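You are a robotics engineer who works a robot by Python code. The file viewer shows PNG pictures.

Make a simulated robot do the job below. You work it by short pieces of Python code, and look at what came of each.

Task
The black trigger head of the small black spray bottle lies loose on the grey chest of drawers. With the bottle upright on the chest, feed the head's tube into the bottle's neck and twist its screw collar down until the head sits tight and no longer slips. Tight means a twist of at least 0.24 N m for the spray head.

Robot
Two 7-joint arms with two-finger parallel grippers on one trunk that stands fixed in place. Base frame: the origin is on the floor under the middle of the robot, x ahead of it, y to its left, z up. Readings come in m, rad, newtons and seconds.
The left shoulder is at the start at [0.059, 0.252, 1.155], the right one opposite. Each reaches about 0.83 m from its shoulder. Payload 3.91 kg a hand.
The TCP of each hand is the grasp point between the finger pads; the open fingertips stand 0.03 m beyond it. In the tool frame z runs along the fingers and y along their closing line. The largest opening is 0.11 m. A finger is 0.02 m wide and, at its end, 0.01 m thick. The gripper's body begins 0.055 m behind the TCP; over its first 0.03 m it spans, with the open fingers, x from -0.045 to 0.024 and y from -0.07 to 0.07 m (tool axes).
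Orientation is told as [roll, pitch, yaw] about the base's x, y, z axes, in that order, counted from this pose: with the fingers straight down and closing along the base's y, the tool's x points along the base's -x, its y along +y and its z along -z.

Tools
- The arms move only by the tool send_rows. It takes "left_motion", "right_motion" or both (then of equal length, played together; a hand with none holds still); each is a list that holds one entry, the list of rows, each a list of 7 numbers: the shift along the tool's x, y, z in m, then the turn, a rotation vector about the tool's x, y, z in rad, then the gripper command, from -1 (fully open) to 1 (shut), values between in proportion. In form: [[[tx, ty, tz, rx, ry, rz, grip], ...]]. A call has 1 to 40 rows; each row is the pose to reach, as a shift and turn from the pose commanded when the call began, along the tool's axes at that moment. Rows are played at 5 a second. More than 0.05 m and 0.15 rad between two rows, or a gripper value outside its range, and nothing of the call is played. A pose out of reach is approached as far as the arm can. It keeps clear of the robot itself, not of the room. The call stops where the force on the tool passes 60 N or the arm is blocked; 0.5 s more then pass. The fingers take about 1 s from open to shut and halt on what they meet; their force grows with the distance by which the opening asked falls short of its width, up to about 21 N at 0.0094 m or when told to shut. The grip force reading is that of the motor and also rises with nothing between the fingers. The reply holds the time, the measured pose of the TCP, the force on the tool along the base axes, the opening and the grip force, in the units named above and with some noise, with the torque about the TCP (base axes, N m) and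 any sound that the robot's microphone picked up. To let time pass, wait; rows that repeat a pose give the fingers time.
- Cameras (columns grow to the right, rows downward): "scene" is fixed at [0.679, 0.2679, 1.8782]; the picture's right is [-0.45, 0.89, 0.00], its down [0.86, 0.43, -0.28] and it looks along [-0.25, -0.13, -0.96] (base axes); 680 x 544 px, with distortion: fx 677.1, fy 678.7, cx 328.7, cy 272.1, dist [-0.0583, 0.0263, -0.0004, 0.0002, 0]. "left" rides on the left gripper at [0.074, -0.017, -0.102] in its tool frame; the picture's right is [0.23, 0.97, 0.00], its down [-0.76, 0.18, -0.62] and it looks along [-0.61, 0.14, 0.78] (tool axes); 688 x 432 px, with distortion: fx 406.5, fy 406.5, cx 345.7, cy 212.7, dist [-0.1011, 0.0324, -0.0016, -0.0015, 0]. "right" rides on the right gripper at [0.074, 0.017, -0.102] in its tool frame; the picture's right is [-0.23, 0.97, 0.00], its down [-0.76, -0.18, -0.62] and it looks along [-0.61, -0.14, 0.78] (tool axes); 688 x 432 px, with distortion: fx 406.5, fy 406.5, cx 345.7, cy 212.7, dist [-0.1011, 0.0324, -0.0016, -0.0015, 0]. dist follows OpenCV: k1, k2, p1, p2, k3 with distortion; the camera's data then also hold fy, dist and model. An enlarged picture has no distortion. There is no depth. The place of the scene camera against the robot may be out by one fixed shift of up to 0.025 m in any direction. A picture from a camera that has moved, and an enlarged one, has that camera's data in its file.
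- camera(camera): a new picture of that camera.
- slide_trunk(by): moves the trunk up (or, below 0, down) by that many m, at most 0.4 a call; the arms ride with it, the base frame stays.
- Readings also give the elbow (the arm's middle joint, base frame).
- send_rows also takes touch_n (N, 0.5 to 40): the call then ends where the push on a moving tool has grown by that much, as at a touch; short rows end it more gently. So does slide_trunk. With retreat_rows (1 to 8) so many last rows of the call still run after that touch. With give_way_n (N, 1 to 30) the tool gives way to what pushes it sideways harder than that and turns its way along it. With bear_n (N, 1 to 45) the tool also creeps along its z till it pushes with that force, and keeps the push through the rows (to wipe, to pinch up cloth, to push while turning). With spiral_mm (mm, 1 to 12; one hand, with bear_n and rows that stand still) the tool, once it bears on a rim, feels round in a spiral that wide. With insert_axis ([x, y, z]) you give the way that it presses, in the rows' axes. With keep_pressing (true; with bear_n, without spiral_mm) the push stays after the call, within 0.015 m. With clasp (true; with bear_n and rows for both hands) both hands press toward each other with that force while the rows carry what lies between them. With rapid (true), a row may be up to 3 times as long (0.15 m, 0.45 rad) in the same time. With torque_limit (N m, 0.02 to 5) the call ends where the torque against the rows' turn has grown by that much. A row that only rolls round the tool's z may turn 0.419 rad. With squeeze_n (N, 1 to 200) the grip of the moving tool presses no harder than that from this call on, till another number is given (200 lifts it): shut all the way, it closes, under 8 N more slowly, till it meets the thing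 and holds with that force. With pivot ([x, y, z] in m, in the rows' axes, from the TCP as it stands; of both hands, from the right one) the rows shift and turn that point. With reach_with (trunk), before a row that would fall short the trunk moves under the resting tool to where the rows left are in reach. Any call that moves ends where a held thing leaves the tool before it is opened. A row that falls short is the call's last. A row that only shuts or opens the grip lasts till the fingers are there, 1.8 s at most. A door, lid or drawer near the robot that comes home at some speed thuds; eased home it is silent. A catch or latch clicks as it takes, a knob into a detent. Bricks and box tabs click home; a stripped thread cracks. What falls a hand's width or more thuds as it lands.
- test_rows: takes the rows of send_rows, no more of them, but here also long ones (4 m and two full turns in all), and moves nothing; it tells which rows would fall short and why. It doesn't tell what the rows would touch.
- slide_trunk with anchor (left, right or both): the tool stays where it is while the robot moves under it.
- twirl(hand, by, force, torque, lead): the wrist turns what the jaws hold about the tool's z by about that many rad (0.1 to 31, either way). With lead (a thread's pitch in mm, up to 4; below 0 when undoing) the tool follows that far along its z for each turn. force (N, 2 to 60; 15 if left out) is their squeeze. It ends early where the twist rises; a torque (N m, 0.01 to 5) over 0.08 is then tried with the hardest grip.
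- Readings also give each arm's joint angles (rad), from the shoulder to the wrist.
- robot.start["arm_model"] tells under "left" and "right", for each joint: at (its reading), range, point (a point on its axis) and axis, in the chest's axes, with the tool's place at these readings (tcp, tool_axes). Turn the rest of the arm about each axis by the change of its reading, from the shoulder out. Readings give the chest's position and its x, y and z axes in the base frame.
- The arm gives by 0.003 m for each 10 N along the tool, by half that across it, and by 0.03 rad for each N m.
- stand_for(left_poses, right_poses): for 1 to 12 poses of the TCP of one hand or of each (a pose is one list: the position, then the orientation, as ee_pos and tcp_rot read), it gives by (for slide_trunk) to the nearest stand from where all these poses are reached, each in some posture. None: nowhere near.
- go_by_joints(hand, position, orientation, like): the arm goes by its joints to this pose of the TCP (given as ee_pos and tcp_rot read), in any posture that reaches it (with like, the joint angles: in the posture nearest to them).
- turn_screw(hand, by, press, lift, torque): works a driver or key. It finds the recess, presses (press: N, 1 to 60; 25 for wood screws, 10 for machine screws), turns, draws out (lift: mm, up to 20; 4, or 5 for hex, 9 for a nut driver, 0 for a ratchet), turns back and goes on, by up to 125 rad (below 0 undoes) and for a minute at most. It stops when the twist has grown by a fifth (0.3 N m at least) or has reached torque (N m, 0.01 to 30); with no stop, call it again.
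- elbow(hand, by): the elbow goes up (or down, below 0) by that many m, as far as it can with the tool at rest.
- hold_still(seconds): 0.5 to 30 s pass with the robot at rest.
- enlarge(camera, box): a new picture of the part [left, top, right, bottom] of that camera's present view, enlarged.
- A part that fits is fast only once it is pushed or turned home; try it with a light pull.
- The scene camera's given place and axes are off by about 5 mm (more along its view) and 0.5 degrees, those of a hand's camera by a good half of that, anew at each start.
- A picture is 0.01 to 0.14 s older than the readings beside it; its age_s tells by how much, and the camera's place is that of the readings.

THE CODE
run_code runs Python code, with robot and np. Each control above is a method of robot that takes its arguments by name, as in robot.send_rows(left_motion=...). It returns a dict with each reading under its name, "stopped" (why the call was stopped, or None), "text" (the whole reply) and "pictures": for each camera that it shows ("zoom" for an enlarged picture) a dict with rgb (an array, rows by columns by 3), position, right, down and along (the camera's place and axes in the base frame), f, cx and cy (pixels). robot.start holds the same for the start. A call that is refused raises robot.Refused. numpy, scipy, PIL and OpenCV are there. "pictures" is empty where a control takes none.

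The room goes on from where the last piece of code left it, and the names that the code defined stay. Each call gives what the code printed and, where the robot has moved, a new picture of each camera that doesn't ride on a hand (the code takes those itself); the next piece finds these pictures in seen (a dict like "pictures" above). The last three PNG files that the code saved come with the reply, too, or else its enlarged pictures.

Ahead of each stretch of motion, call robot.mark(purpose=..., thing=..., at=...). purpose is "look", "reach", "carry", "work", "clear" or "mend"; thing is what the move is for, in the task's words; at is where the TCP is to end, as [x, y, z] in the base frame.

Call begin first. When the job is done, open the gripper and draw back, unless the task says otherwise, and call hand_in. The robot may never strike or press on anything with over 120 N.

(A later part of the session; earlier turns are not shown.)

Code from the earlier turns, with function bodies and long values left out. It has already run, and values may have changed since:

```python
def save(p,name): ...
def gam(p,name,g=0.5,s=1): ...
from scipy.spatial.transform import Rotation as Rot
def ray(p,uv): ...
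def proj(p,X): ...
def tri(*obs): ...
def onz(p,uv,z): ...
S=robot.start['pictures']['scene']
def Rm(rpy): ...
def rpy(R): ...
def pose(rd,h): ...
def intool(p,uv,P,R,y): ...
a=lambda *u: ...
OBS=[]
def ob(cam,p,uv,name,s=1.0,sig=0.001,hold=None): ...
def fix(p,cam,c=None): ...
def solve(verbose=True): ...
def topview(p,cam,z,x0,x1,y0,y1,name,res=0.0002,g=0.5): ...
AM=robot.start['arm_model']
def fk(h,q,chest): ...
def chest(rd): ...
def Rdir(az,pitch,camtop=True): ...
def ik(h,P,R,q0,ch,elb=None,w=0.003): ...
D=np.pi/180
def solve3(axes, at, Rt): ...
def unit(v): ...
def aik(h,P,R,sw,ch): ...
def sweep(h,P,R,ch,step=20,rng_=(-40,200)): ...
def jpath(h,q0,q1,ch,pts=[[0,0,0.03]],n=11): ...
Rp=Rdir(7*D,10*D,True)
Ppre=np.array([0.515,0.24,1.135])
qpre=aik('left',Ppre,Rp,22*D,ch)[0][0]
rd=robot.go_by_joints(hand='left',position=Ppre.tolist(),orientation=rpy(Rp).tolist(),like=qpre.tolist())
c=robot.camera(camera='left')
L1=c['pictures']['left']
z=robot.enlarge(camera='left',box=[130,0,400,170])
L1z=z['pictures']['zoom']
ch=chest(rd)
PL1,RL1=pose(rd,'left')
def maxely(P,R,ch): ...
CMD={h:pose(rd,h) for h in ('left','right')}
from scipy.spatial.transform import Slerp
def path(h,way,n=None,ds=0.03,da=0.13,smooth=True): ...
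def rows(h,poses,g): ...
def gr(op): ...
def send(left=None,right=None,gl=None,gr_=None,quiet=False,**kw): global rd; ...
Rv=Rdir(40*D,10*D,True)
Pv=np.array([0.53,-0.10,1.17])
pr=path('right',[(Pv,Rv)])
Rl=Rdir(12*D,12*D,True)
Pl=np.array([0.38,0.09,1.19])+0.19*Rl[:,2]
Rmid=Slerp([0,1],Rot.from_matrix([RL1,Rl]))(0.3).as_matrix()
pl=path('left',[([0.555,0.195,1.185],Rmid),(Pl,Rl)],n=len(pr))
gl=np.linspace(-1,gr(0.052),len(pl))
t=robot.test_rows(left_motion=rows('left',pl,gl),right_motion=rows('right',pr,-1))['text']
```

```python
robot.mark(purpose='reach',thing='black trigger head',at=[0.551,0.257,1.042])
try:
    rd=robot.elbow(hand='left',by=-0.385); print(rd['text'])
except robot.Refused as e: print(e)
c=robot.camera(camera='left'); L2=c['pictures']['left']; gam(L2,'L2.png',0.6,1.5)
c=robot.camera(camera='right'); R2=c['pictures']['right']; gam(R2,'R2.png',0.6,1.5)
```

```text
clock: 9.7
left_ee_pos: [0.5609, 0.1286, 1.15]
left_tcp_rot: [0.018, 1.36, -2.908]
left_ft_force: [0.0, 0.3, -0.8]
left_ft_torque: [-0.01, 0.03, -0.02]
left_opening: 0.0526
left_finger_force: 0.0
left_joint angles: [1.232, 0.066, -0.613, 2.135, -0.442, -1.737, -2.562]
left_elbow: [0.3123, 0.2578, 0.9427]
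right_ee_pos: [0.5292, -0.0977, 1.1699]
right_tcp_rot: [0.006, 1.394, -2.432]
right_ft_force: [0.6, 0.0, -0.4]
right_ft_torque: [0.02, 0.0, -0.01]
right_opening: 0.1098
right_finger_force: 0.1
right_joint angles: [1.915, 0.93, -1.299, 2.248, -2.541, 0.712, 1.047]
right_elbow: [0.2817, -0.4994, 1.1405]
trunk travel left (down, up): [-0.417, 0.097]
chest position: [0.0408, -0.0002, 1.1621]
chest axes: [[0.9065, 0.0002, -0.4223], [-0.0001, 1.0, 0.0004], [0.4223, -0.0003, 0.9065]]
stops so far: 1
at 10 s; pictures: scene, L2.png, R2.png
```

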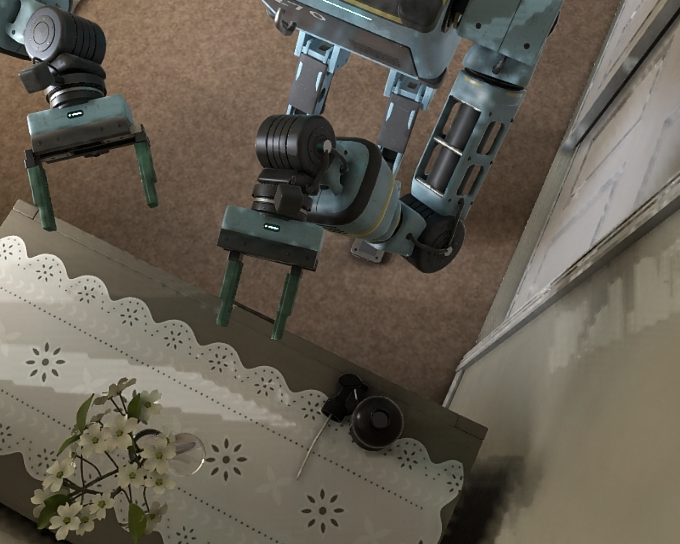

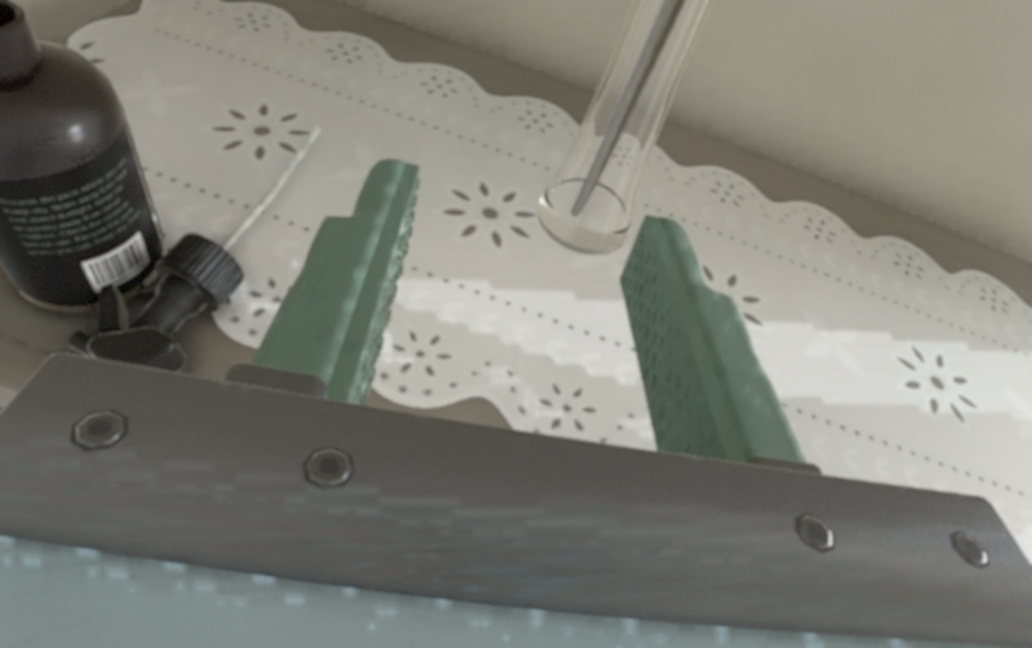

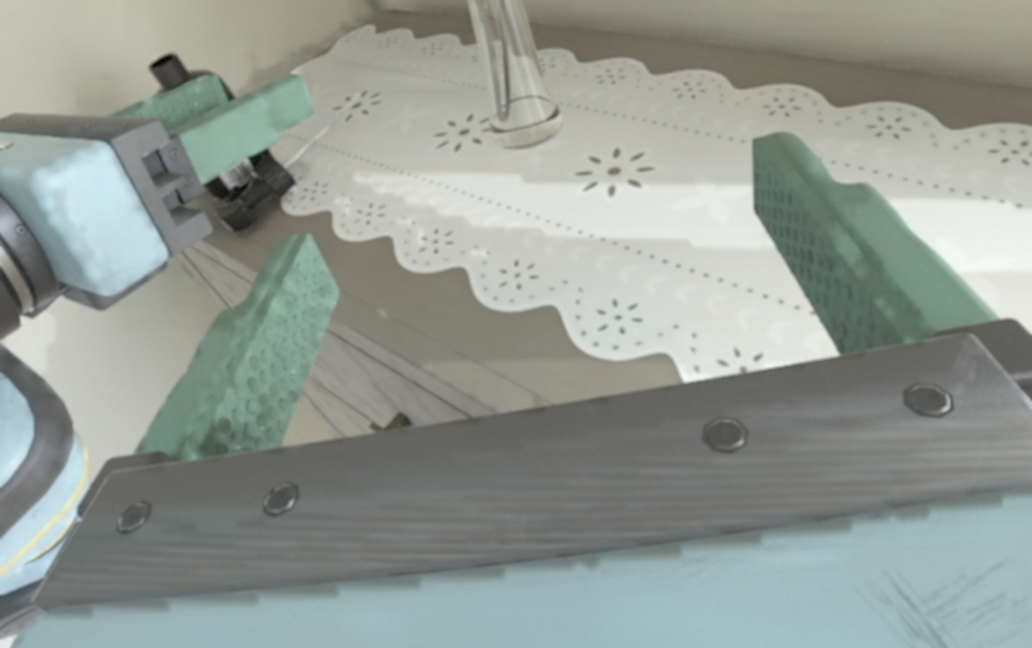

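```python
for n,uv in dict(tip=(318,130),fl2=(262,131),fl3=(490,213),fl5=(937,383),s2=(421,353),s3=(567,408)).items(): ob('left',L2,uv,n,1.5,0.002)
for n,uv in dict(fl2=(357,105),fl3=(464,133),fl4=(614,172),s2=(371,213),s3=(434,241),s4=(519,274),s5=(619,318)).items(): ob('right',R2,uv,n,1.5,0.003)
ob('scene',S,(45,362),'fl4',1,0.001)
PT=solve()
print(proj(fix(S,'scene'),PT['s2']),proj(fix(S,'scene'),PT['s3']))
ch=chest(rd)
def simik(h,q,poses,ch):
    q=np.array(q,float); out=[]
    for P,R in poses:
        for it in range(5):
            p,r_,pts=fk(h,q,ch); J=np.zeros((6,7))
            for i in range(7):
                dq=np.zeros(7);dq[i]=1e-4; p2,r2,_=fk(h,q+dq,ch); J[:,i]=np.r_[p2-p,Rot.from_matrix(r2@np.linalg.inv(r_)).as_rotvec()]/1e-4
            q=q+np.linalg.pinv(J,1e-3)@np.r_[P-p,Rot.from_matrix(R@np.linalg.inv(r_)).as_rotvec()]
        out.append((q.copy(),fk(h,q,ch)[2][3]))
    return out
print(simik('left',[2.618,0.677,-1.824,1.93,1.199,-1.74,-0.063],pl,ch)[-1])
Rg=Rdir(7*D,7*D,True)
Ppre=np.array([0.585,0.262,1.038])-0.029*Rg[:,2]-0.032*np.array([np.cos(7*D),np.sin(7*D),0])+[0,0,0.008]
pl2=path('left',[([0.525,0.22,1.075],Rg),(Ppre,Rg)],ds=0.022)
for q,e in simik('left',rd['left_joint angles'],pl2,ch): print(q,e)
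print(Ppre,robot.test_rows(left_motion=rows('left',pl2,gr(0.052)))['text'])
```

```text
{'scene': array([ 0.0054,  0.0034, -0.0115, -0.0075,  0.0052,  0.0054]), 'left': array([-0.0016, -0.0004,  0.0057,  0.0013, -0.0006, -0.0044]), 'right': array([-0.0006,  0.0009, -0.0002, -0.0051, -0.0063,  0.0025])} tip z, halfwidth [0.0293 0.0096]
bend [0.6666 0.2501 1.0473] +- [0.0012 0.0005 0.0015]
corner [0.5514 0.4367 1.0192] +- [0.0012 0.0015 0.0023]
fl1 [0.629  0.2288 1.0227] +- [0.0011 0.0005 0.0015]
fl2 [0.731  0.2945 1.0231] +- [0.0012 0.0006 0.0011]
fl3 [0.7297 0.1608 1.023 ] +- [0.0012 0.0005 0.0013]
fl4 [ 0.7148 -0.068   1.0585] +- [0.0634 0.1318 0.0107]
fl5 [ 0.7499 -0.1281  1.005 ] +- [0.0008 0.0007 0.0007]
hfront [0.5706 0.271  1.0365] +- [0.001  0.0005 0.0016]
neck [0.6112 0.3075 1.1315] +- [0.0011 0.0006 0.001 ]
noz [0.5741 0.2811 1.0317] +- [0.001  0.0006 0.0015]
s2 [0.6307 0.1616 1.0218] +- [0.0014 0.0007 0.0018]
s3 [0.6282 0.0943 1.0239] +- [0.0011 0.0005 0.0015]
s4 [0.8124 0.251  0.7488] +- [0.0022 0.0021 0.0019]
s5 [0.869  0.1549 0.6563] +- [0.0023 0.0025 0.0018]
tip [0.7123 0.2511 1.0526] +- [0.0012 0.0005 0.001 ]
trig [0.5779 0.2723 1.036 ] +- [0.001  0.0006 0.0016]
big [('left', 'bend', array([0.4, 2.3])), ('right', 'fl4', array([74.6, -0.5])), ('scene', 'fl4', array([31.6, -0.1]))]
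[263.9073 387.6771] [218.214  362.1609]
(array([ 2.7298,  0.3501, -2.2226,  2.137 ,  0.6744, -1.4912, -0.9731]), array([0.3115, 0.3435, 1.3524]))
[ 1.1772  0.1221 -0.5964  2.1951 -0.4164 -1.6976 -2.5642] [0.3016 0.2757 0.9254]
[ 1.117   0.1773 -0.5768  2.2478 -0.3945 -1.6519 -2.5558] [0.2865 0.2945 0.9129]
[ 1.0541  0.2344 -0.5533  2.2949 -0.3713 -1.5994 -2.5432] [0.2694 0.3138 0.9018]
[ 0.988   0.2934 -0.5256  2.3359 -0.3476 -1.5394 -2.526 ] [0.2503 0.3337 0.8924]
[ 0.9184  0.3542 -0.4936  2.3703 -0.3244 -1.4716 -2.5039] [0.2294 0.3539 0.8852]
[ 0.8477  0.4155 -0.4561  2.3926 -0.3012 -1.3946 -2.4768] [0.2076 0.3741 0.8807]
[ 0.7888  0.4654 -0.4165  2.3975 -0.2803 -1.3348 -2.4512] [0.1893 0.3904 0.8791]
[ 0.7309  0.5136 -0.3744  2.3927 -0.2599 -1.269  -2.4236] [0.1714 0.4058 0.8794]
[0.5247 0.2546 1.0495] every row is in reach
at 10 s; pictures: scene
```

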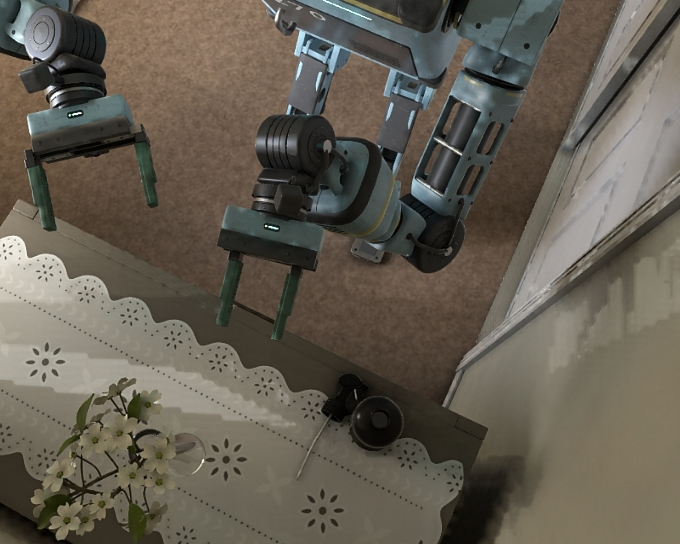

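```python
OBS[:]=[o for o in OBS if o[3] not in ('fl4','s4','s5')]
ob('scene',S,(45,362),'fl5',1,0.001)
PT=solve()
Ppre=np.array([0.527,0.2548,1.047])
pl2=path('left',[([0.527,0.22,1.075],Rg),(Ppre,Rg)],ds=0.022)
send(pl2[:5],None,gr(0.052),quiet=True); print(rd['left_elbow'],rd['stopped'])
L3a=robot.camera(camera='left')['pictures']['left']
if rd['left_elbow'][1]<0.36 and not rd['stopped']:
    send(pl2[5:],None,gr(0.052))
c=robot.camera(camera='left'); L3=c['pictures']['left']; gam(L3,'L3.png',0.6,1.5)
L3z=robot.enlarge(camera='left',box=[200,0,500,230])['pictures']['zoom']; gam(L3z,'L3z.png',0.55,1.5)
S3z=robot.enlarge(camera='scene',box=[305,335,425,455])['pictures']['zoom']; topview(S3z,'scene',1.04,0.51,0.65,0.20,0.35,'top.png')
```

```text
{'scene': array([ 0.0091,  0.0061, -0.0156, -0.0039,  0.0001,  0.0039]), 'left': array([-0.0016, -0.0005,  0.0058,  0.001 , -0.0007, -0.004 ]), 'right': array([-0.0006,  0.0007,  0.    , -0.0058, -0.0066,  0.0028])} tip z, halfwidth [0.0294 0.0096]
bend [0.6673 0.2502 1.0467] +- [0.0011 0.0005 0.0014]
corner [0.5514 0.4368 1.0192] +- [0.0011 0.0014 0.0022]
fl1 [0.6295 0.2288 1.0221] +- [0.0011 0.0005 0.0014]
fl2 [0.7317 0.2947 1.0226] +- [0.0012 0.0006 0.001 ]
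fl3 [0.7305 0.1608 1.0223] +- [0.0011 0.0005 0.0012]
fl5 [ 0.7306 -0.1098  1.0216] +- [0.0017 0.0018 0.0019]
hfront [0.5709 0.271  1.0362] +- [0.001  0.0005 0.0015]
neck [0.6117 0.3077 1.1311] +- [0.001  0.0005 0.0009]
noz [0.5744 0.2811 1.0314] +- [0.0009 0.0006 0.0014]
s2 [0.6308 0.1617 1.0217] +- [0.0014 0.0007 0.0018]
s3 [0.6283 0.0943 1.0238] +- [0.0011 0.0005 0.0015]
tip [0.7131 0.2513 1.052 ] +- [0.0011 0.0005 0.001 ]
trig [0.5781 0.2724 1.0357] +- [0.001  0.0005 0.0015]
big [('left', 'bend', array([0.2, 2.5]))]
[0.2302, 0.3555, 0.8863] None
clock: 12.3
left_ee_pos: [0.5282, 0.2551, 1.0465]
left_tcp_rot: [0.035, 1.447, -2.975]
left_ft_force: [0.1, 0.4, 0.0]
left_ft_torque: [-0.02, -0.03, 0.03]
left_opening: 0.0526
left_finger_force: 0.0
left_joint angles: [0.731, 0.518, -0.387, 2.379, -0.274, -1.264, -2.402]
left_elbow: [0.1742, 0.409, 0.8813]
right_ee_pos: [0.5296, -0.0977, 1.1698]
right_tcp_rot: [0.006, 1.394, -2.432]
right_ft_force: [0.3, 0.1, 1.2]
right_ft_torque: [0.03, 0.02, 0.03]
right_opening: 0.1098
right_finger_force: 0.0
right_joint angles: [1.915, 0.932, -1.297, 2.248, -2.539, 0.71, 1.045]
right_elbow: [0.2817, -0.4994, 1.1405]
left joints allow a turn about the tool's z of: [2.094, -1.745]
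trunk travel left (down, up): [-0.417, 0.097]
chest position: [0.041, 0.0002, 1.162]
chest axes: [[0.9063, 0.0, -0.4225], [0.0, 1.0, 0.0], [0.4225, 0.0, 0.9063]]
stops so far: 1
at 12 s; pictures: scene, L3.png, L3z.png, top.png
```

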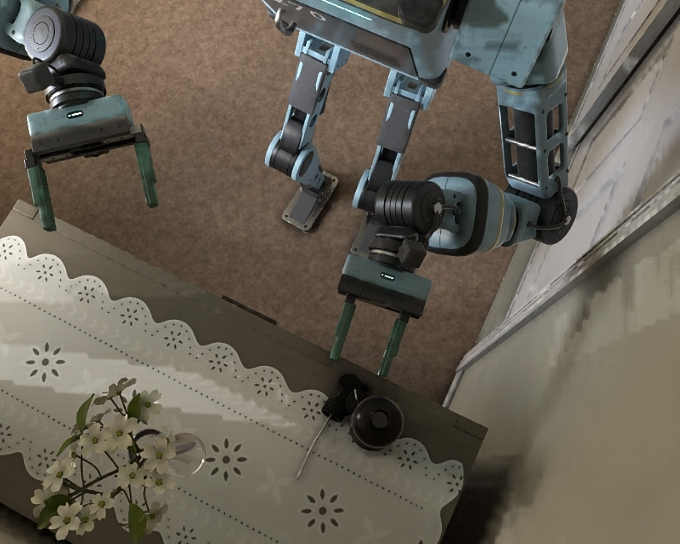

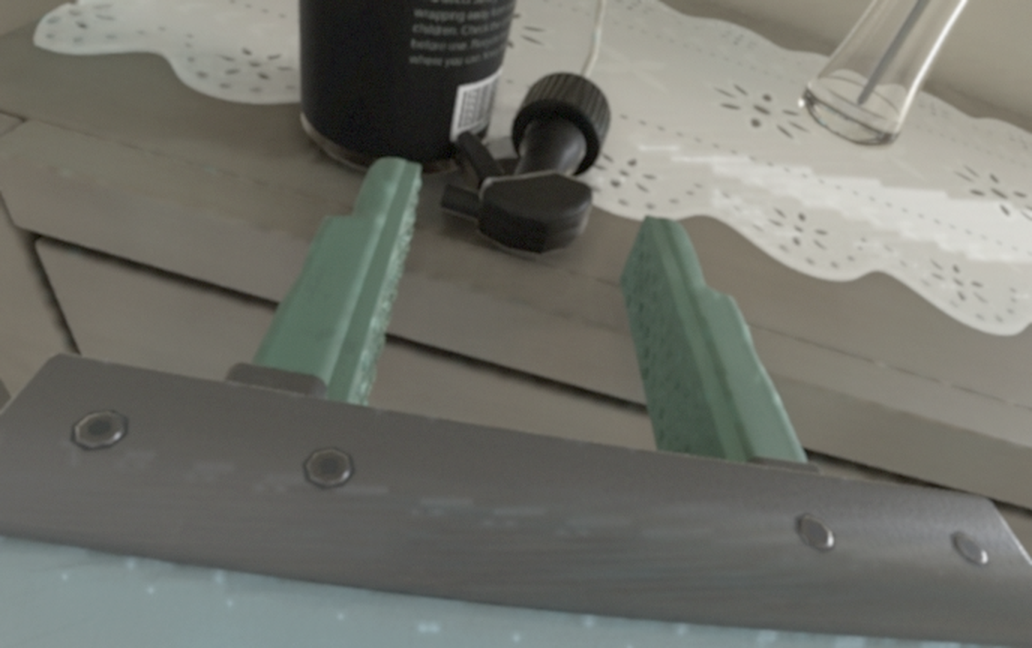

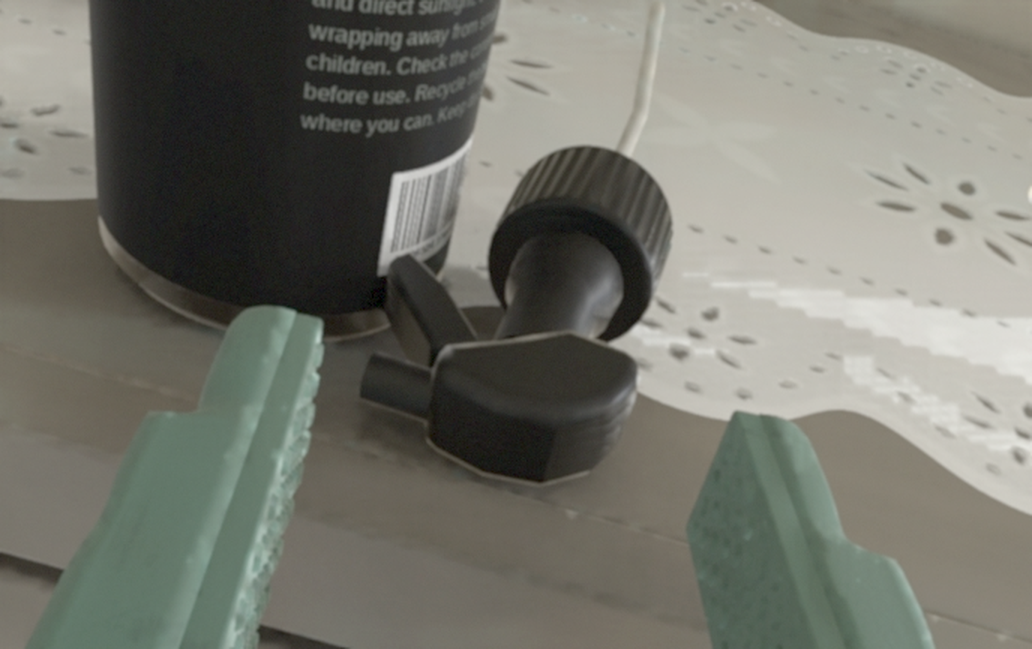

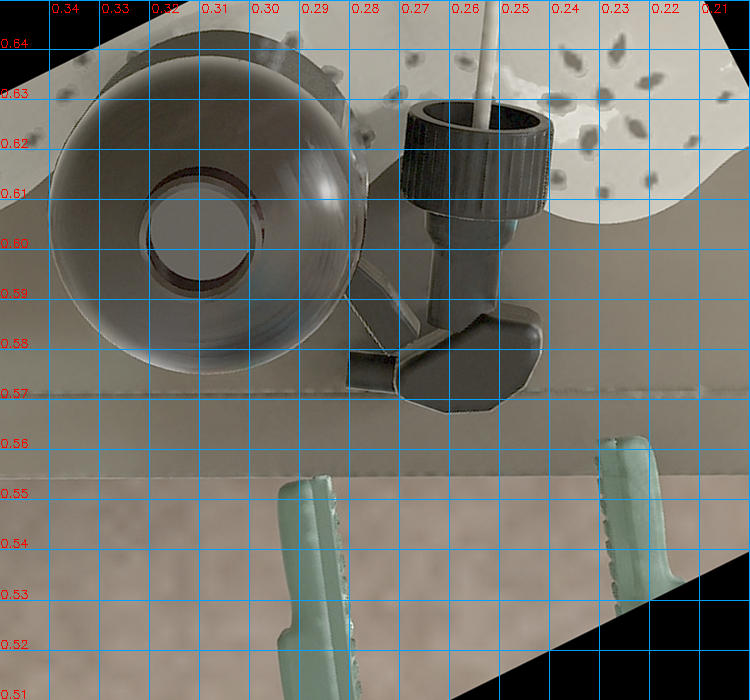

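```python
for n,uv in dict(fl3=(956,211),fl1=(694,333),noz=(368,376),bend=(642,113)).items(): ob('left',L3z,uv,n,1.5,0.003)
ob('left',L3,(806,232),'s2',1.5,0.003)
PT=solve()
print(CMD['left'],pose(rd,'left'))
```

```text
{'scene': array([ 0.009 ,  0.0061, -0.0155, -0.0041,  0.0002,  0.0039]), 'left': array([-0.0016, -0.0006,  0.0059,  0.0008, -0.0006, -0.0044]), 'right': array([-0.0005,  0.0007, -0.    , -0.0056, -0.0072,  0.0029])} tip z, halfwidth [0.0295 0.0096]
bend [0.6674 0.25   1.0455] +- [0.001  0.0004 0.0008]
corner [0.5514 0.4368 1.0191] +- [0.001  0.0013 0.002 ]
fl1 [0.6294 0.229  1.0227] +- [0.0009 0.0004 0.001 ]
fl2 [0.7317 0.2947 1.0226] +- [0.001  0.0005 0.0009]
fl3 [0.7306 0.1609 1.0224] +- [0.001  0.0005 0.0009]
fl5 [ 0.7306 -0.1097  1.0217] +- [0.0017 0.0017 0.0018]
hfront [0.5709 0.271  1.0362] +- [0.0009 0.0005 0.0014]
neck [0.6117 0.3078 1.131 ] +- [0.0009 0.0005 0.0009]
noz [0.5745 0.2811 1.0312] +- [0.0007 0.0004 0.0008]
s2 [0.6292 0.1607 1.0236] +- [0.0012 0.0007 0.0012]
s3 [0.6281 0.0944 1.0241] +- [0.0011 0.0005 0.0014]
tip [0.7131 0.2513 1.052 ] +- [0.001  0.0004 0.0009]
trig [0.5782 0.2723 1.0357] +- [0.0009 0.0005 0.0014]
big [('left', 'bend', array([-2.1, -0.4]))]
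(array([0.527 , 0.2548, 1.047 ]), array([[ 0.121 ,  0.1219,  0.9851],
       [ 0.0149, -0.9925,  0.121 ],
       [ 0.9925, -0.    , -0.1219]])) (array([0.5282, 0.2551, 1.0465]), array([[ 0.1218,  0.1315,  0.9838],
       [ 0.0205, -0.9913,  0.1299],
       [ 0.9923,  0.0043, -0.1234]]))
at 12 s; pictures: none, as the robot has not moved
```

```python
Pg=np.array([0.5548,0.2595,1.0393])
robot.mark(purpose='reach',thing='black trigger head',at=Pg.tolist())
pl3=path('left',[([0.543,0.2578,1.0405],Rg),(Pg,Rg)],ds=0.006)
send(pl3,None,gr(0.052),touch_n=4)
S4z=robot.enlarge(camera='scene',box=[305,345,425,465])['pictures']['zoom']; topview(S4z,'scene',1.04,0.52,0.66,0.20,0.35,'top.png')
L4z=robot.enlarge(camera='left',box=[200,0,500,230])['pictures']['zoom']; gam(L4z,'L4z.png',0.55,1.5)
```

```text
clock: 13.8
left_ee_pos: [0.5547, 0.2587, 1.0389]
left_tcp_rot: [0.035, 1.446, -2.978]
left_ft_force: [0.5, -0.3, -0.5]
left_ft_torque: [0.0, 0.04, 0.0]
left_opening: 0.0526
left_finger_force: 0.2
left_joint angles: [0.764, 0.503, -0.382, 2.278, -0.264, -1.192, -2.4]
left_elbow: [0.182, 0.404, 0.8809]
right_ee_pos: [0.5296, -0.0977, 1.1699]
right_tcp_rot: [0.006, 1.394, -2.432]
right_ft_force: [0.5, 0.0, 0.5]
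right_ft_torque: [0.01, 0.02, -0.02]
right_opening: 0.1098
right_finger_force: 0.1
right_joint angles: [1.913, 0.932, -1.299, 2.246, -2.541, 0.71, 1.047]
right_elbow: [0.2817, -0.4994, 1.1405]
left joints allow a turn about the tool's z of: [2.094, -1.745]
trunk travel left (down, up): [-0.417, 0.097]
chest position: [0.0409, 0.0002, 1.1625]
chest axes: [[0.9067, 0.0, -0.4217], [0.0, 1.0, 0.0], [0.4217, 0.0, 0.9067]]
stops so far: 1
at 14 s; pictures: scene, top.png, L4z.png
```

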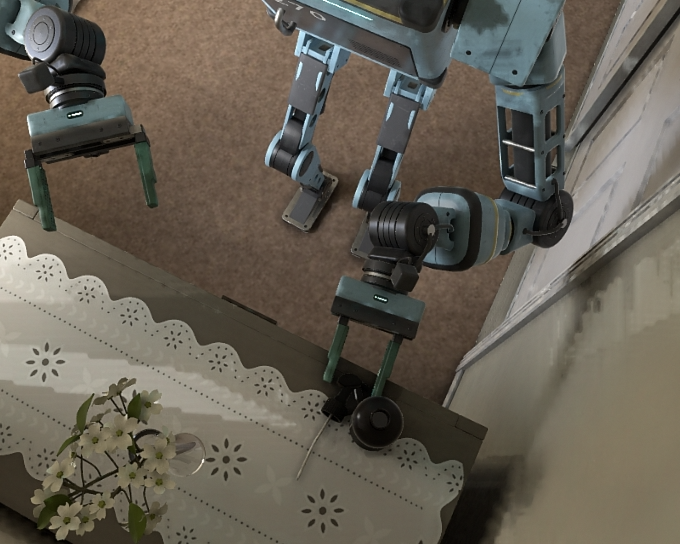

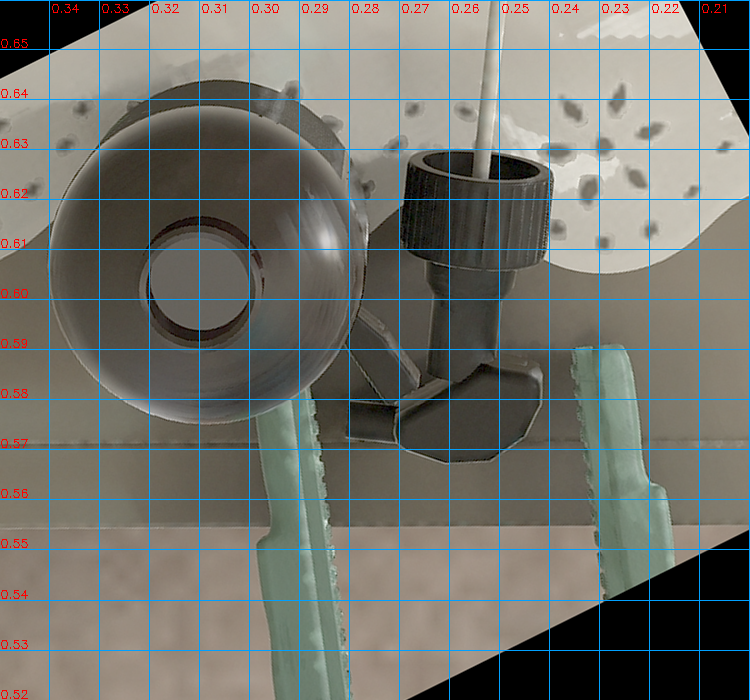

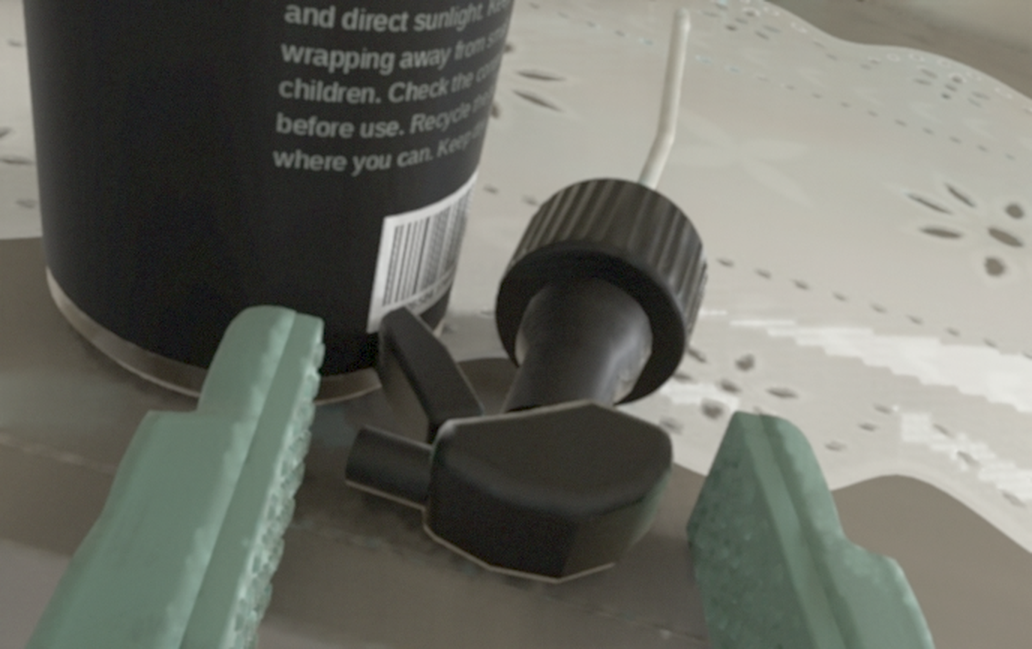

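```python
Pg2=Pg+[0,0.0007,0]
send([(Pg2,Rg)]*5,None,[gr(0.046),gr(0.041),gr(0.036),gr(0.030),gr(0.024)])
S5z=robot.enlarge(camera='scene',box=[280,350,425,490])['pictures']['zoom']; topview(S5z,'scene',1.04,0.54,0.73,0.20,0.35,'top.png')
L5z=robot.enlarge(camera='left',box=[200,0,500,230])['pictures']['zoom']; gam(L5z,'L5z.png',0.55,1.5); H5=pose(rd,'left')
R5z=robot.enlarge(camera='right',box=[90,30,250,180])['pictures']['zoom']; gam(R5z,'R5z.png',0.6,1.5)
```

```text
clock: 15.2
left_ee_pos: [0.5549, 0.259, 1.039]
left_tcp_rot: [0.034, 1.447, -2.98]
left_ft_force: [0.5, 0.1, -0.8]
left_mean force: [-0.08, 0.2, 0.17]
left_ft_torque: [-0.02, 0.01, 0.02]
left_opening: 0.0404
left_finger_force: 20.8
left_joint angles: [0.761, 0.506, -0.38, 2.279, -0.262, -1.192, -2.4]
left_elbow: [0.1824, 0.402, 0.8815]
right_ee_pos: [0.5295, -0.0977, 1.1698]
right_tcp_rot: [0.006, 1.394, -2.432]
right_ft_force: [-0.4, -0.2, -0.1]
right_mean force: [0.34, -0.12, -0.02]
right_ft_torque: [0.01, -0.02, 0.01]
right_opening: 0.1098
right_finger_force: 0.1
right_joint angles: [1.913, 0.932, -1.299, 2.246, -2.541, 0.71, 1.047]
right_elbow: [0.2817, -0.4994, 1.1405]
left joints allow a turn about the tool's z of: [2.094, -1.745]
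trunk travel left (down, up): [-0.417, 0.097]
chest position: [0.0408, 0.0002, 1.1625]
chest axes: [[0.9068, 0.0, -0.4217], [0.0, 1.0, 0.0], [0.4217, 0.0, 0.9068]]
stops so far: 1
at 15 s; pictures: scene, top.png, L5z.png, R5z.png
```

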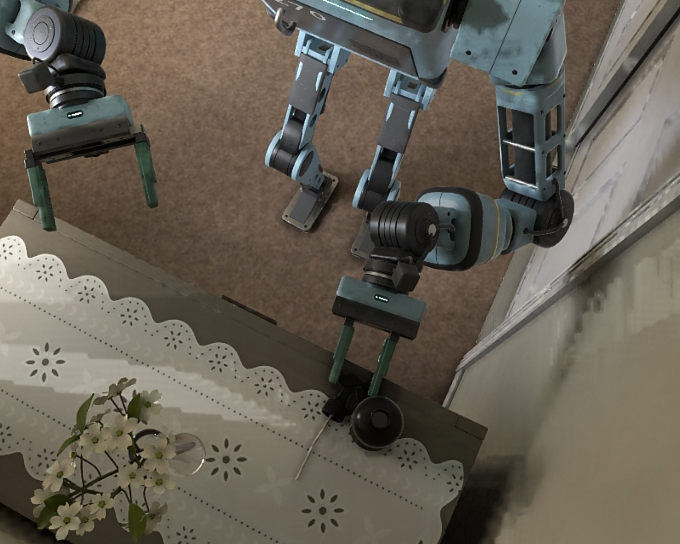

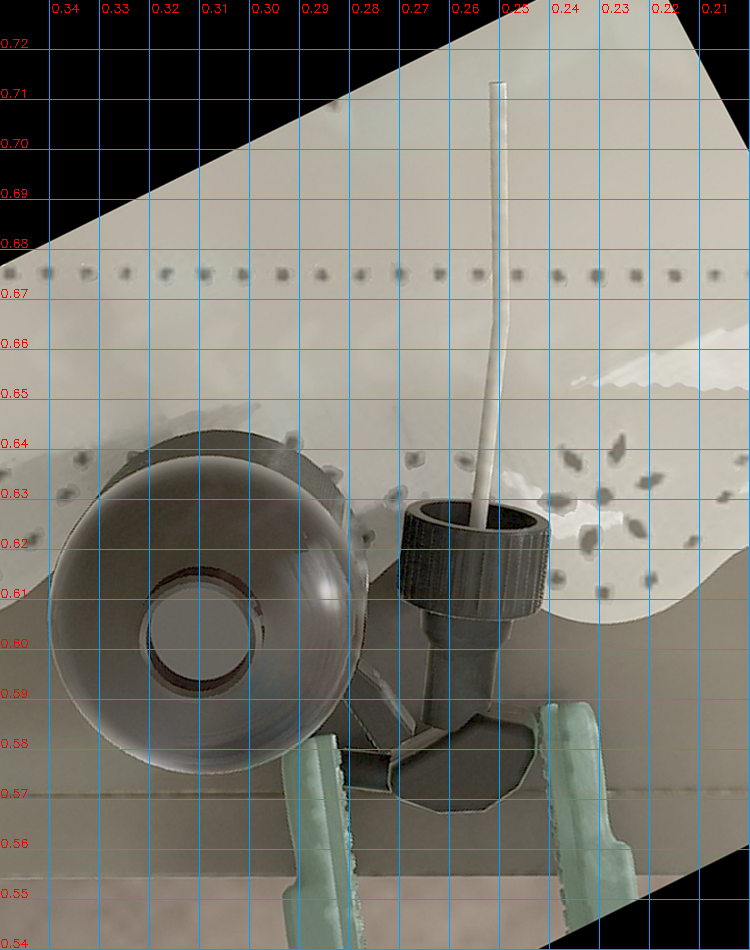

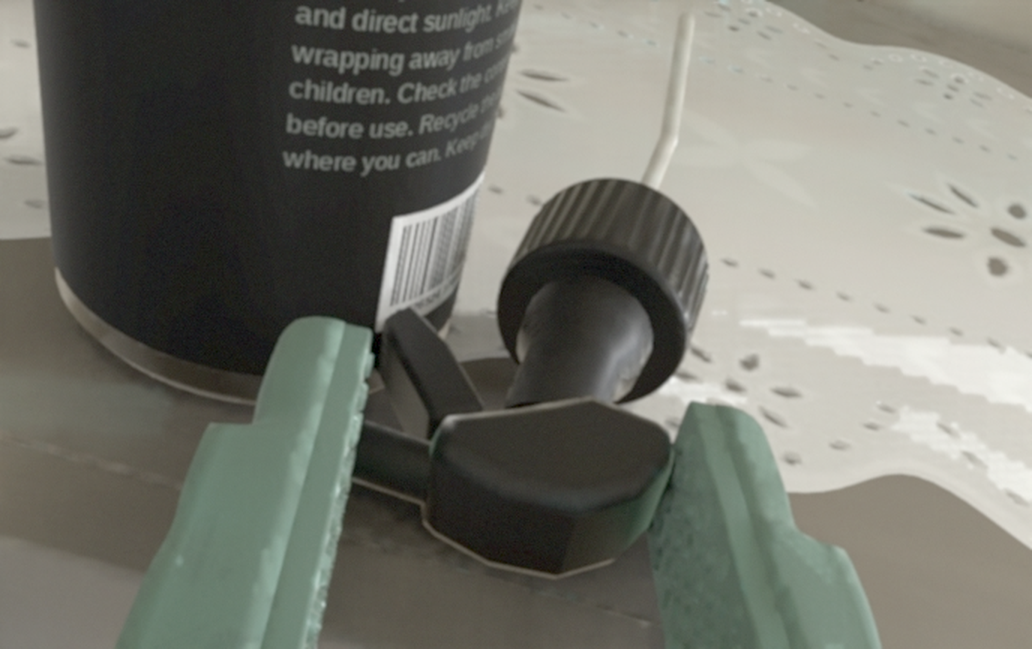

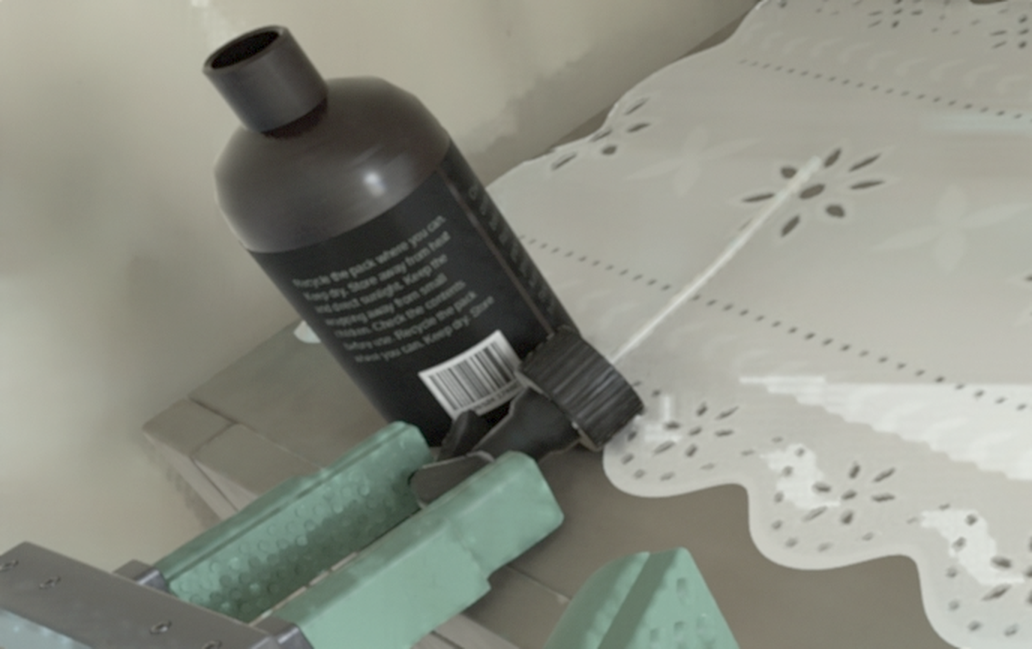

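```python
ob('right',R5z,(246,51),'neck',1.5,0.002); ob('right',R5z,(812,191),'fl2',1.5,0.002); ob('right',R5z,(852,494),'s2',1.5,0.002); ob('right',R5z,(692,431),'fl1',1.5,0.002)
PT=solve(False); print(PT['neck'])
S5c=fix(S5z,'scene')
tipW,e=tri((S5c,proj(S5c,[0.7132,0.2502,1.04])),(fix(L5z,'left'),a(689,16)),(fix(R5z,'right'),a(818,160))); print(tipW,e)
colW,e=tri((S5c,proj(S5c,[0.6266,0.2543,1.04])),(fix(R5z,'right'),a(603,368))); print(colW,e)
bendW,e=tri((S5c,proj(S5c,[0.666,0.2497,1.04])),(fix(L5z,'left'),a(671,137))); print(bendW,e)
axW=unit(bendW-colW); print(axW,np.arcsin(axW[2])/D, np.arcsin(unit(tipW-colW)[2])/D)
axW=np.array([np.cos(8.7*D)*np.cos(-6.2*D),np.cos(8.7*D)*np.sin(-6.2*D),np.sin(8.7*D)])
T=lambda X:H5[1].T@(X-H5[0])
tipT,colT,bendT,axT=T(tipW),T(colW),T(bendW),H5[1].T@axW
print(tipT,colT,bendT,axT)
def Rins(gam_,axW=(0,0,-1.)):
    n=np.array([0,-1.,0]); n=unit(n-axT*(axT@n)); A=np.array([axT,n,np.cross(axT,n)]).T
    aw=unit(axW); nw=np.array([np.cos(gam_),np.sin(gam_),0]); nw=unit(nw-aw*(aw@nw)); B=np.array([aw,nw,np.cross(aw,nw)]).T
    return B@A.T
N=PT['neck'].copy()
for g in (-30,-15,0,15,30):
    R=Rins(g*D)
    for nm,P in (('top',N+[0,0,0.012]-R@tipT),('seat',N-[0,0,0.012]-R@colT)):
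        ok=[sw for sw in range(0,180,5) if any(q[0]>0 and q[5]<0 for q,_ in aik('left',P,R,sw*D,ch))]
        print(g,nm,P,P-0.19*R[:,2],round(maxely(P,R,ch),3),ok[:1],ok[-1:],[q for q,_ in aik('left',P,R,ok[len(ok)//2]*D,ch) if q[0]>0 and q[5]<0] if ok else '')
```

```text
[0.6119 0.3078 1.1309]
[0.7129 0.2505 1.052 ] [array([ 0.0002, -0.0001,  0.    ]), array([-0.0001, -0.0002, -0.0005]), array([-0.    ,  0.0003,  0.0005])]
[0.6265 0.2543 1.0393] [array([-0.0001,  0.    ,  0.    ]), array([ 0.0001, -0.    , -0.    ])]
[0.6661 0.2499 1.0458] [array([-0., -0.,  0.]), array([ 0.,  0., -0.])]
[ 0.9808 -0.1088  0.1618] 9.312539719258016 8.353117946672027
[0.032  0.0286 0.1529] [0.0089 0.0138 0.0698] [0.0201 0.0232 0.1075] [0.2677 0.2318 0.9352]
-30 top [0.5991 0.3021 1.3011] [0.5362 0.278  1.4788] 0.406 [75] [125] [array([ 2.7248,  0.5568, -1.8126,  1.0935,  1.7588, -1.7473,  1.5571])]
-30 seat [0.6042 0.2999 1.1898] [0.5414 0.2758 1.3674] 0.447 [65] [135] [array([ 2.5808,  0.6994, -1.8255,  1.4009,  1.6653, -1.5809,  1.7333])]
-15 top [0.601  0.299  1.3011] [0.5465 0.2594 1.4788] 0.388 [80] [135] [array([ 2.7829,  0.4748, -1.9749,  1.0347,  1.8314, -1.7433,  1.7776])]
-15 seat [0.6065 0.2982 1.1898] [0.5521 0.2586 1.3674] 0.432 [70] [140] [array([ 2.6132,  0.631 , -1.9035,  1.3492,  1.6816, -1.6164,  1.9786])]
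0 top [0.6036 0.2965 1.3011] [0.5613 0.2442 1.4788] 0.365 [90] [145] [array([ 2.8126,  0.3747, -2.1283,  0.9357,  1.9222, -1.7599,  1.9699])]
0 seat [0.6092 0.2971 1.1898] [0.5669 0.2448 1.3674] 0.414 [80] [140] [array([ 2.6329,  0.5549, -1.9779,  1.2695,  1.72  , -1.6593,  2.2014])]
15 top [0.6068 0.2947 1.3011] [0.5795 0.2332 1.4788] 0.338 [100] [145] [array([ 2.7811,  0.2822, -2.1899,  0.7887,  1.9531, -1.8345,  2.1453])]
15 seat [0.6121 0.2968 1.1898] [0.5847 0.2353 1.3674] 0.394 [85] [140] [array([ 2.64  ,  0.4747, -2.0515,  1.1638,  1.7784, -1.7071,  2.4019])]
30 top [0.6104 0.2938 1.3011] [0.5999 0.2274 1.4788] 0.299 [115] [145] [array([ 2.7173,  0.1713, -2.2565,  0.5612,  1.9853, -1.9326,  2.2747])]
30 seat [0.6149 0.2972 1.1898] [0.6044 0.2308 1.3674] 0.373 [95] [145] [array([ 2.6335,  0.393 , -2.1261,  1.0331,  1.8532, -1.7602,  2.5813])]
at 15 s; pictures: none, as the robot has not moved
```

```python
GAM=12*D; Ri=Rins(GAM); Ptop=N+[0,0,0.014]-Ri@tipT
def rollz(R,t): return R@Rot.from_rotvec([0,0,t]).as_matrix()
Ra=rollz(Rdir(22*D,12*D,True),-0.35); Pa=np.array([0.375,0.13,1.14])+0.19*Ra[:,2]
Rb=rollz(Rdir(24*D,28*D,True),-1.3); Pb=np.array([0.40,0.115,1.30])+0.19*Rb[:,2]
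Rc=rollz(Rdir(40*D,50*D,True),-2.2); Pc=np.array([0.48,0.16,1.44])+0.19*Rc[:,2]
print(Rot.from_matrix(Rdir(np.arctan2(Ri[1,2],Ri[0,2]),np.arcsin(-Ri[2,2]),True).T@Ri).as_rotvec())
pl4=path('left',[(Pg2+[-0.002,-0.018,0.018],Rg),(Pa,Ra),(Pb,Rb),(Pc,Rc),(Ptop,Ri)],ds=0.022,da=0.135)
for (P,R),(q,e) in zip(pl4,simik('left',rd['left_joint angles'],pl4,ch)):
    ok=[sw for sw in range(0,180,10) if any(q_[0]>0 and q_[5]<0 for q_,_ in aik('left',P,R,sw*D,ch))]
    print(np.round(P,3),np.round(P+R@tipT,3),round(maxely(P,R,ch),3),np.round(q,2),np.round(e,2),ok[:1],ok[-1:],len(ok))
print(len(pl4),robot.test_rows(left_motion=rows('left',pl4,1))['text'])
```

```text
[0.    0.    2.428]
[0.553 0.246 1.054] [0.711 0.236 1.067] 0.512 [ 0.82  0.48 -0.41  2.3  -0.26 -1.26 -2.43] [0.2  0.39 0.88] [10] [130] 13
[0.552 0.232 1.067] [0.71  0.236 1.081] 0.495 [ 0.87  0.37 -0.43  2.3  -0.34 -1.37 -2.4 ] [0.21 0.36 0.88] [0] [130] 14
[0.55  0.22  1.079] [0.707 0.239 1.092] 0.474 [ 0.91  0.26 -0.45  2.28 -0.44 -1.48 -2.36] [0.23 0.32 0.88] [0] [140] 15
[0.549 0.209 1.092] [0.703 0.243 1.102] 0.453 [ 0.96  0.16 -0.47  2.25 -0.54 -1.58 -2.31] [0.25 0.29 0.88] [0] [140] 15
[0.548 0.201 1.105] [0.7   0.247 1.111] 0.437 [ 1.01  0.07 -0.47  2.22 -0.62 -1.66 -2.26] [0.26 0.26 0.89] [0] [150] 16
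[0.548 0.197 1.119] [0.698 0.251 1.122] 0.43 [ 1.06 -0.01 -0.44  2.2  -0.65 -1.7  -2.2 ] [0.27 0.24 0.9 ] [0] [150] 16
[0.549 0.195 1.134] [0.696 0.256 1.131] 0.426 [ 1.1  -0.08 -0.41  2.17 -0.68 -1.75 -2.15] [0.29 0.21 0.91] [0] [150] 13
[0.55  0.192 1.149] [0.693 0.26  1.14 ] 0.422 [ 1.15 -0.14 -0.37  2.15 -0.7  -1.79 -2.09] [0.3  0.19 0.93] [0] [140] 10
[0.551 0.19  1.164] [0.691 0.263 1.148] 0.42 [ 1.21 -0.2  -0.33  2.12 -0.73 -1.83 -2.02] [0.3  0.18 0.94] [0] [140] 9
[0.552 0.188 1.178] [0.688 0.265 1.156] 0.417 [ 1.26 -0.26 -0.28  2.08 -0.75 -1.86 -1.95] [0.31 0.16 0.96] [0] [140] 8
[0.552 0.186 1.193] [0.686 0.266 1.163] 0.415 [ 1.32 -0.31 -0.24  2.05 -0.78 -1.89 -1.88] [0.32 0.14 0.98] [0] [130] 7
[0.553 0.185 1.207] [0.683 0.268 1.169] 0.415 [ 1.38 -0.36 -0.18  2.02 -0.8  -1.91 -1.8 ] [0.33 0.13 1.  ] [0] [130] 6
[0.555 0.189 1.218] [0.678 0.278 1.173] 0.412 [ 1.43 -0.39 -0.15  1.96 -0.85 -1.93 -1.71] [0.33 0.12 1.01] [0] [130] 6
[0.557 0.195 1.228] [0.672 0.291 1.175] 0.408 [ 1.49 -0.41 -0.1   1.91 -0.9  -1.95 -1.62] [0.34 0.12 1.03] [90] [130] 5
[0.56  0.201 1.238] [0.665 0.303 1.177] 0.406 [ 1.55 -0.43 -0.06  1.85 -0.95 -1.97 -1.52] [0.34 0.11 1.05] [90] [130] 5
[0.562 0.208 1.248] [0.658 0.313 1.177] 0.403 [ 1.61 -0.44 -0.01  1.79 -0.99 -1.99 -1.42] [0.35 0.11 1.06] [90] [130] 5
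[0.565 0.214 1.257] [0.651 0.321 1.178] 0.4 [ 1.67 -0.45  0.04  1.73 -1.02 -2.02 -1.32] [0.35 0.11 1.08] [90] [130] 5
[0.567 0.22  1.267] [0.643 0.328 1.178] 0.398 [ 1.73 -0.45  0.09  1.66 -1.05 -2.04 -1.21] [0.36 0.11 1.1 ] [100] [120] 3
[0.569 0.227 1.277] [0.636 0.332 1.179] 0.395 [ 1.8  -0.45  0.15  1.59 -1.07 -2.06 -1.1 ] [0.36 0.11 1.12] [100] [120] 3
[0.572 0.233 1.286] [0.629 0.335 1.179] 0.393 [ 1.86 -0.44  0.2   1.52 -1.09 -2.08 -0.98] [0.36 0.12 1.14] [90] [120] 4
[0.574 0.239 1.293] [0.623 0.337 1.178] 0.39 [ 1.92 -0.43  0.25  1.46 -1.1  -2.1  -0.86] [0.37 0.12 1.16] [90] [120] 4
[0.576 0.243 1.295] [0.618 0.34  1.177] 0.386 [ 1.94 -0.43  0.27  1.42 -1.13 -2.09 -0.73] [0.37 0.12 1.16] [100] [120] 3
[0.578 0.247 1.296] [0.612 0.343 1.174] 0.382 [ 1.95 -0.43  0.29  1.38 -1.16 -2.09 -0.6 ] [0.37 0.12 1.17] [100] [130] 4
[0.58  0.25  1.296] [0.608 0.344 1.171] 0.378 [ 1.97 -0.43  0.31  1.35 -1.18 -2.09 -0.47] [0.37 0.12 1.17] [100] [130] 4
[0.583 0.254 1.297] [0.603 0.344 1.167] 0.374 [ 1.99 -0.42  0.33  1.31 -1.2  -2.09 -0.33] [0.37 0.12 1.18] [100] [130] 4
[0.585 0.258 1.297] [0.599 0.343 1.164] 0.37 [ 2.01 -0.41  0.35  1.26 -1.22 -2.09 -0.19] [0.37 0.13 1.18] [100] [130] 4
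[0.587 0.261 1.298] [0.597 0.341 1.161] 0.367 [ 2.03 -0.4   0.38  1.22 -1.24 -2.09 -0.06] [0.37 0.13 1.19] [100] [130] 4
[0.589 0.265 1.299] [0.594 0.339 1.158] 0.363 [ 2.06 -0.39  0.4   1.17 -1.25 -2.1   0.09] [0.37 0.13 1.2 ] [100] [130] 4
[0.591 0.269 1.299] [0.593 0.336 1.155] 0.359 [ 2.08 -0.38  0.43  1.13 -1.25 -2.11  0.23] [0.37 0.14 1.21] [100] [140] 5
[0.593 0.273 1.3  ] [0.593 0.332 1.153] 0.356 [ 2.11 -0.37  0.46  1.08 -1.26 -2.11  0.37] [0.37 0.14 1.21] [100] [140] 5
[0.595 0.276 1.3  ] [0.593 0.328 1.15 ] 0.353 [ 2.14 -0.36  0.49  1.03 -1.26 -2.12  0.52] [0.37 0.15 1.22] [100] [140] 5
[0.598 0.28  1.301] [0.595 0.324 1.148] 0.35 [ 2.16 -0.34  0.52  0.98 -1.26 -2.12  0.66] [0.37 0.15 1.23] [100] [140] 5
[0.6   0.284 1.301] [0.598 0.32  1.147] 0.347 [ 2.19 -0.33  0.55  0.94 -1.26 -2.13  0.81] [0.37 0.16 1.24] [100] [140] 5
[0.602 0.288 1.302] [0.601 0.316 1.146] 0.345 [ 2.22 -0.31  0.59  0.89 -1.25 -2.13  0.96] [0.37 0.17 1.25] [100] [140] 5
[0.604 0.291 1.302] [0.606 0.312 1.145] 0.343 [ 2.24 -0.29  0.62  0.85 -1.24 -2.13  1.1 ] [0.37 0.17 1.25] [100] [140] 5
[0.606 0.295 1.303] [0.612 0.308 1.145] 0.342 [ 2.26 -0.27  0.65  0.81 -1.23 -2.13  1.25] [0.37 0.18 1.26] [100] [140] 5
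36 left hand would fall short: row 26, 27, 28, 29, 30, 31, 32, 33, 34, 35, 36 (row 26: joint 1, 7 at its end (1 is at the shoulder); short by 0.002 m and 2.147 rad; another posture of the arm reaches the last pose; with reach_with the robot looks for a place from which the rows are in reach)
at 15 s; pictures: scene
```

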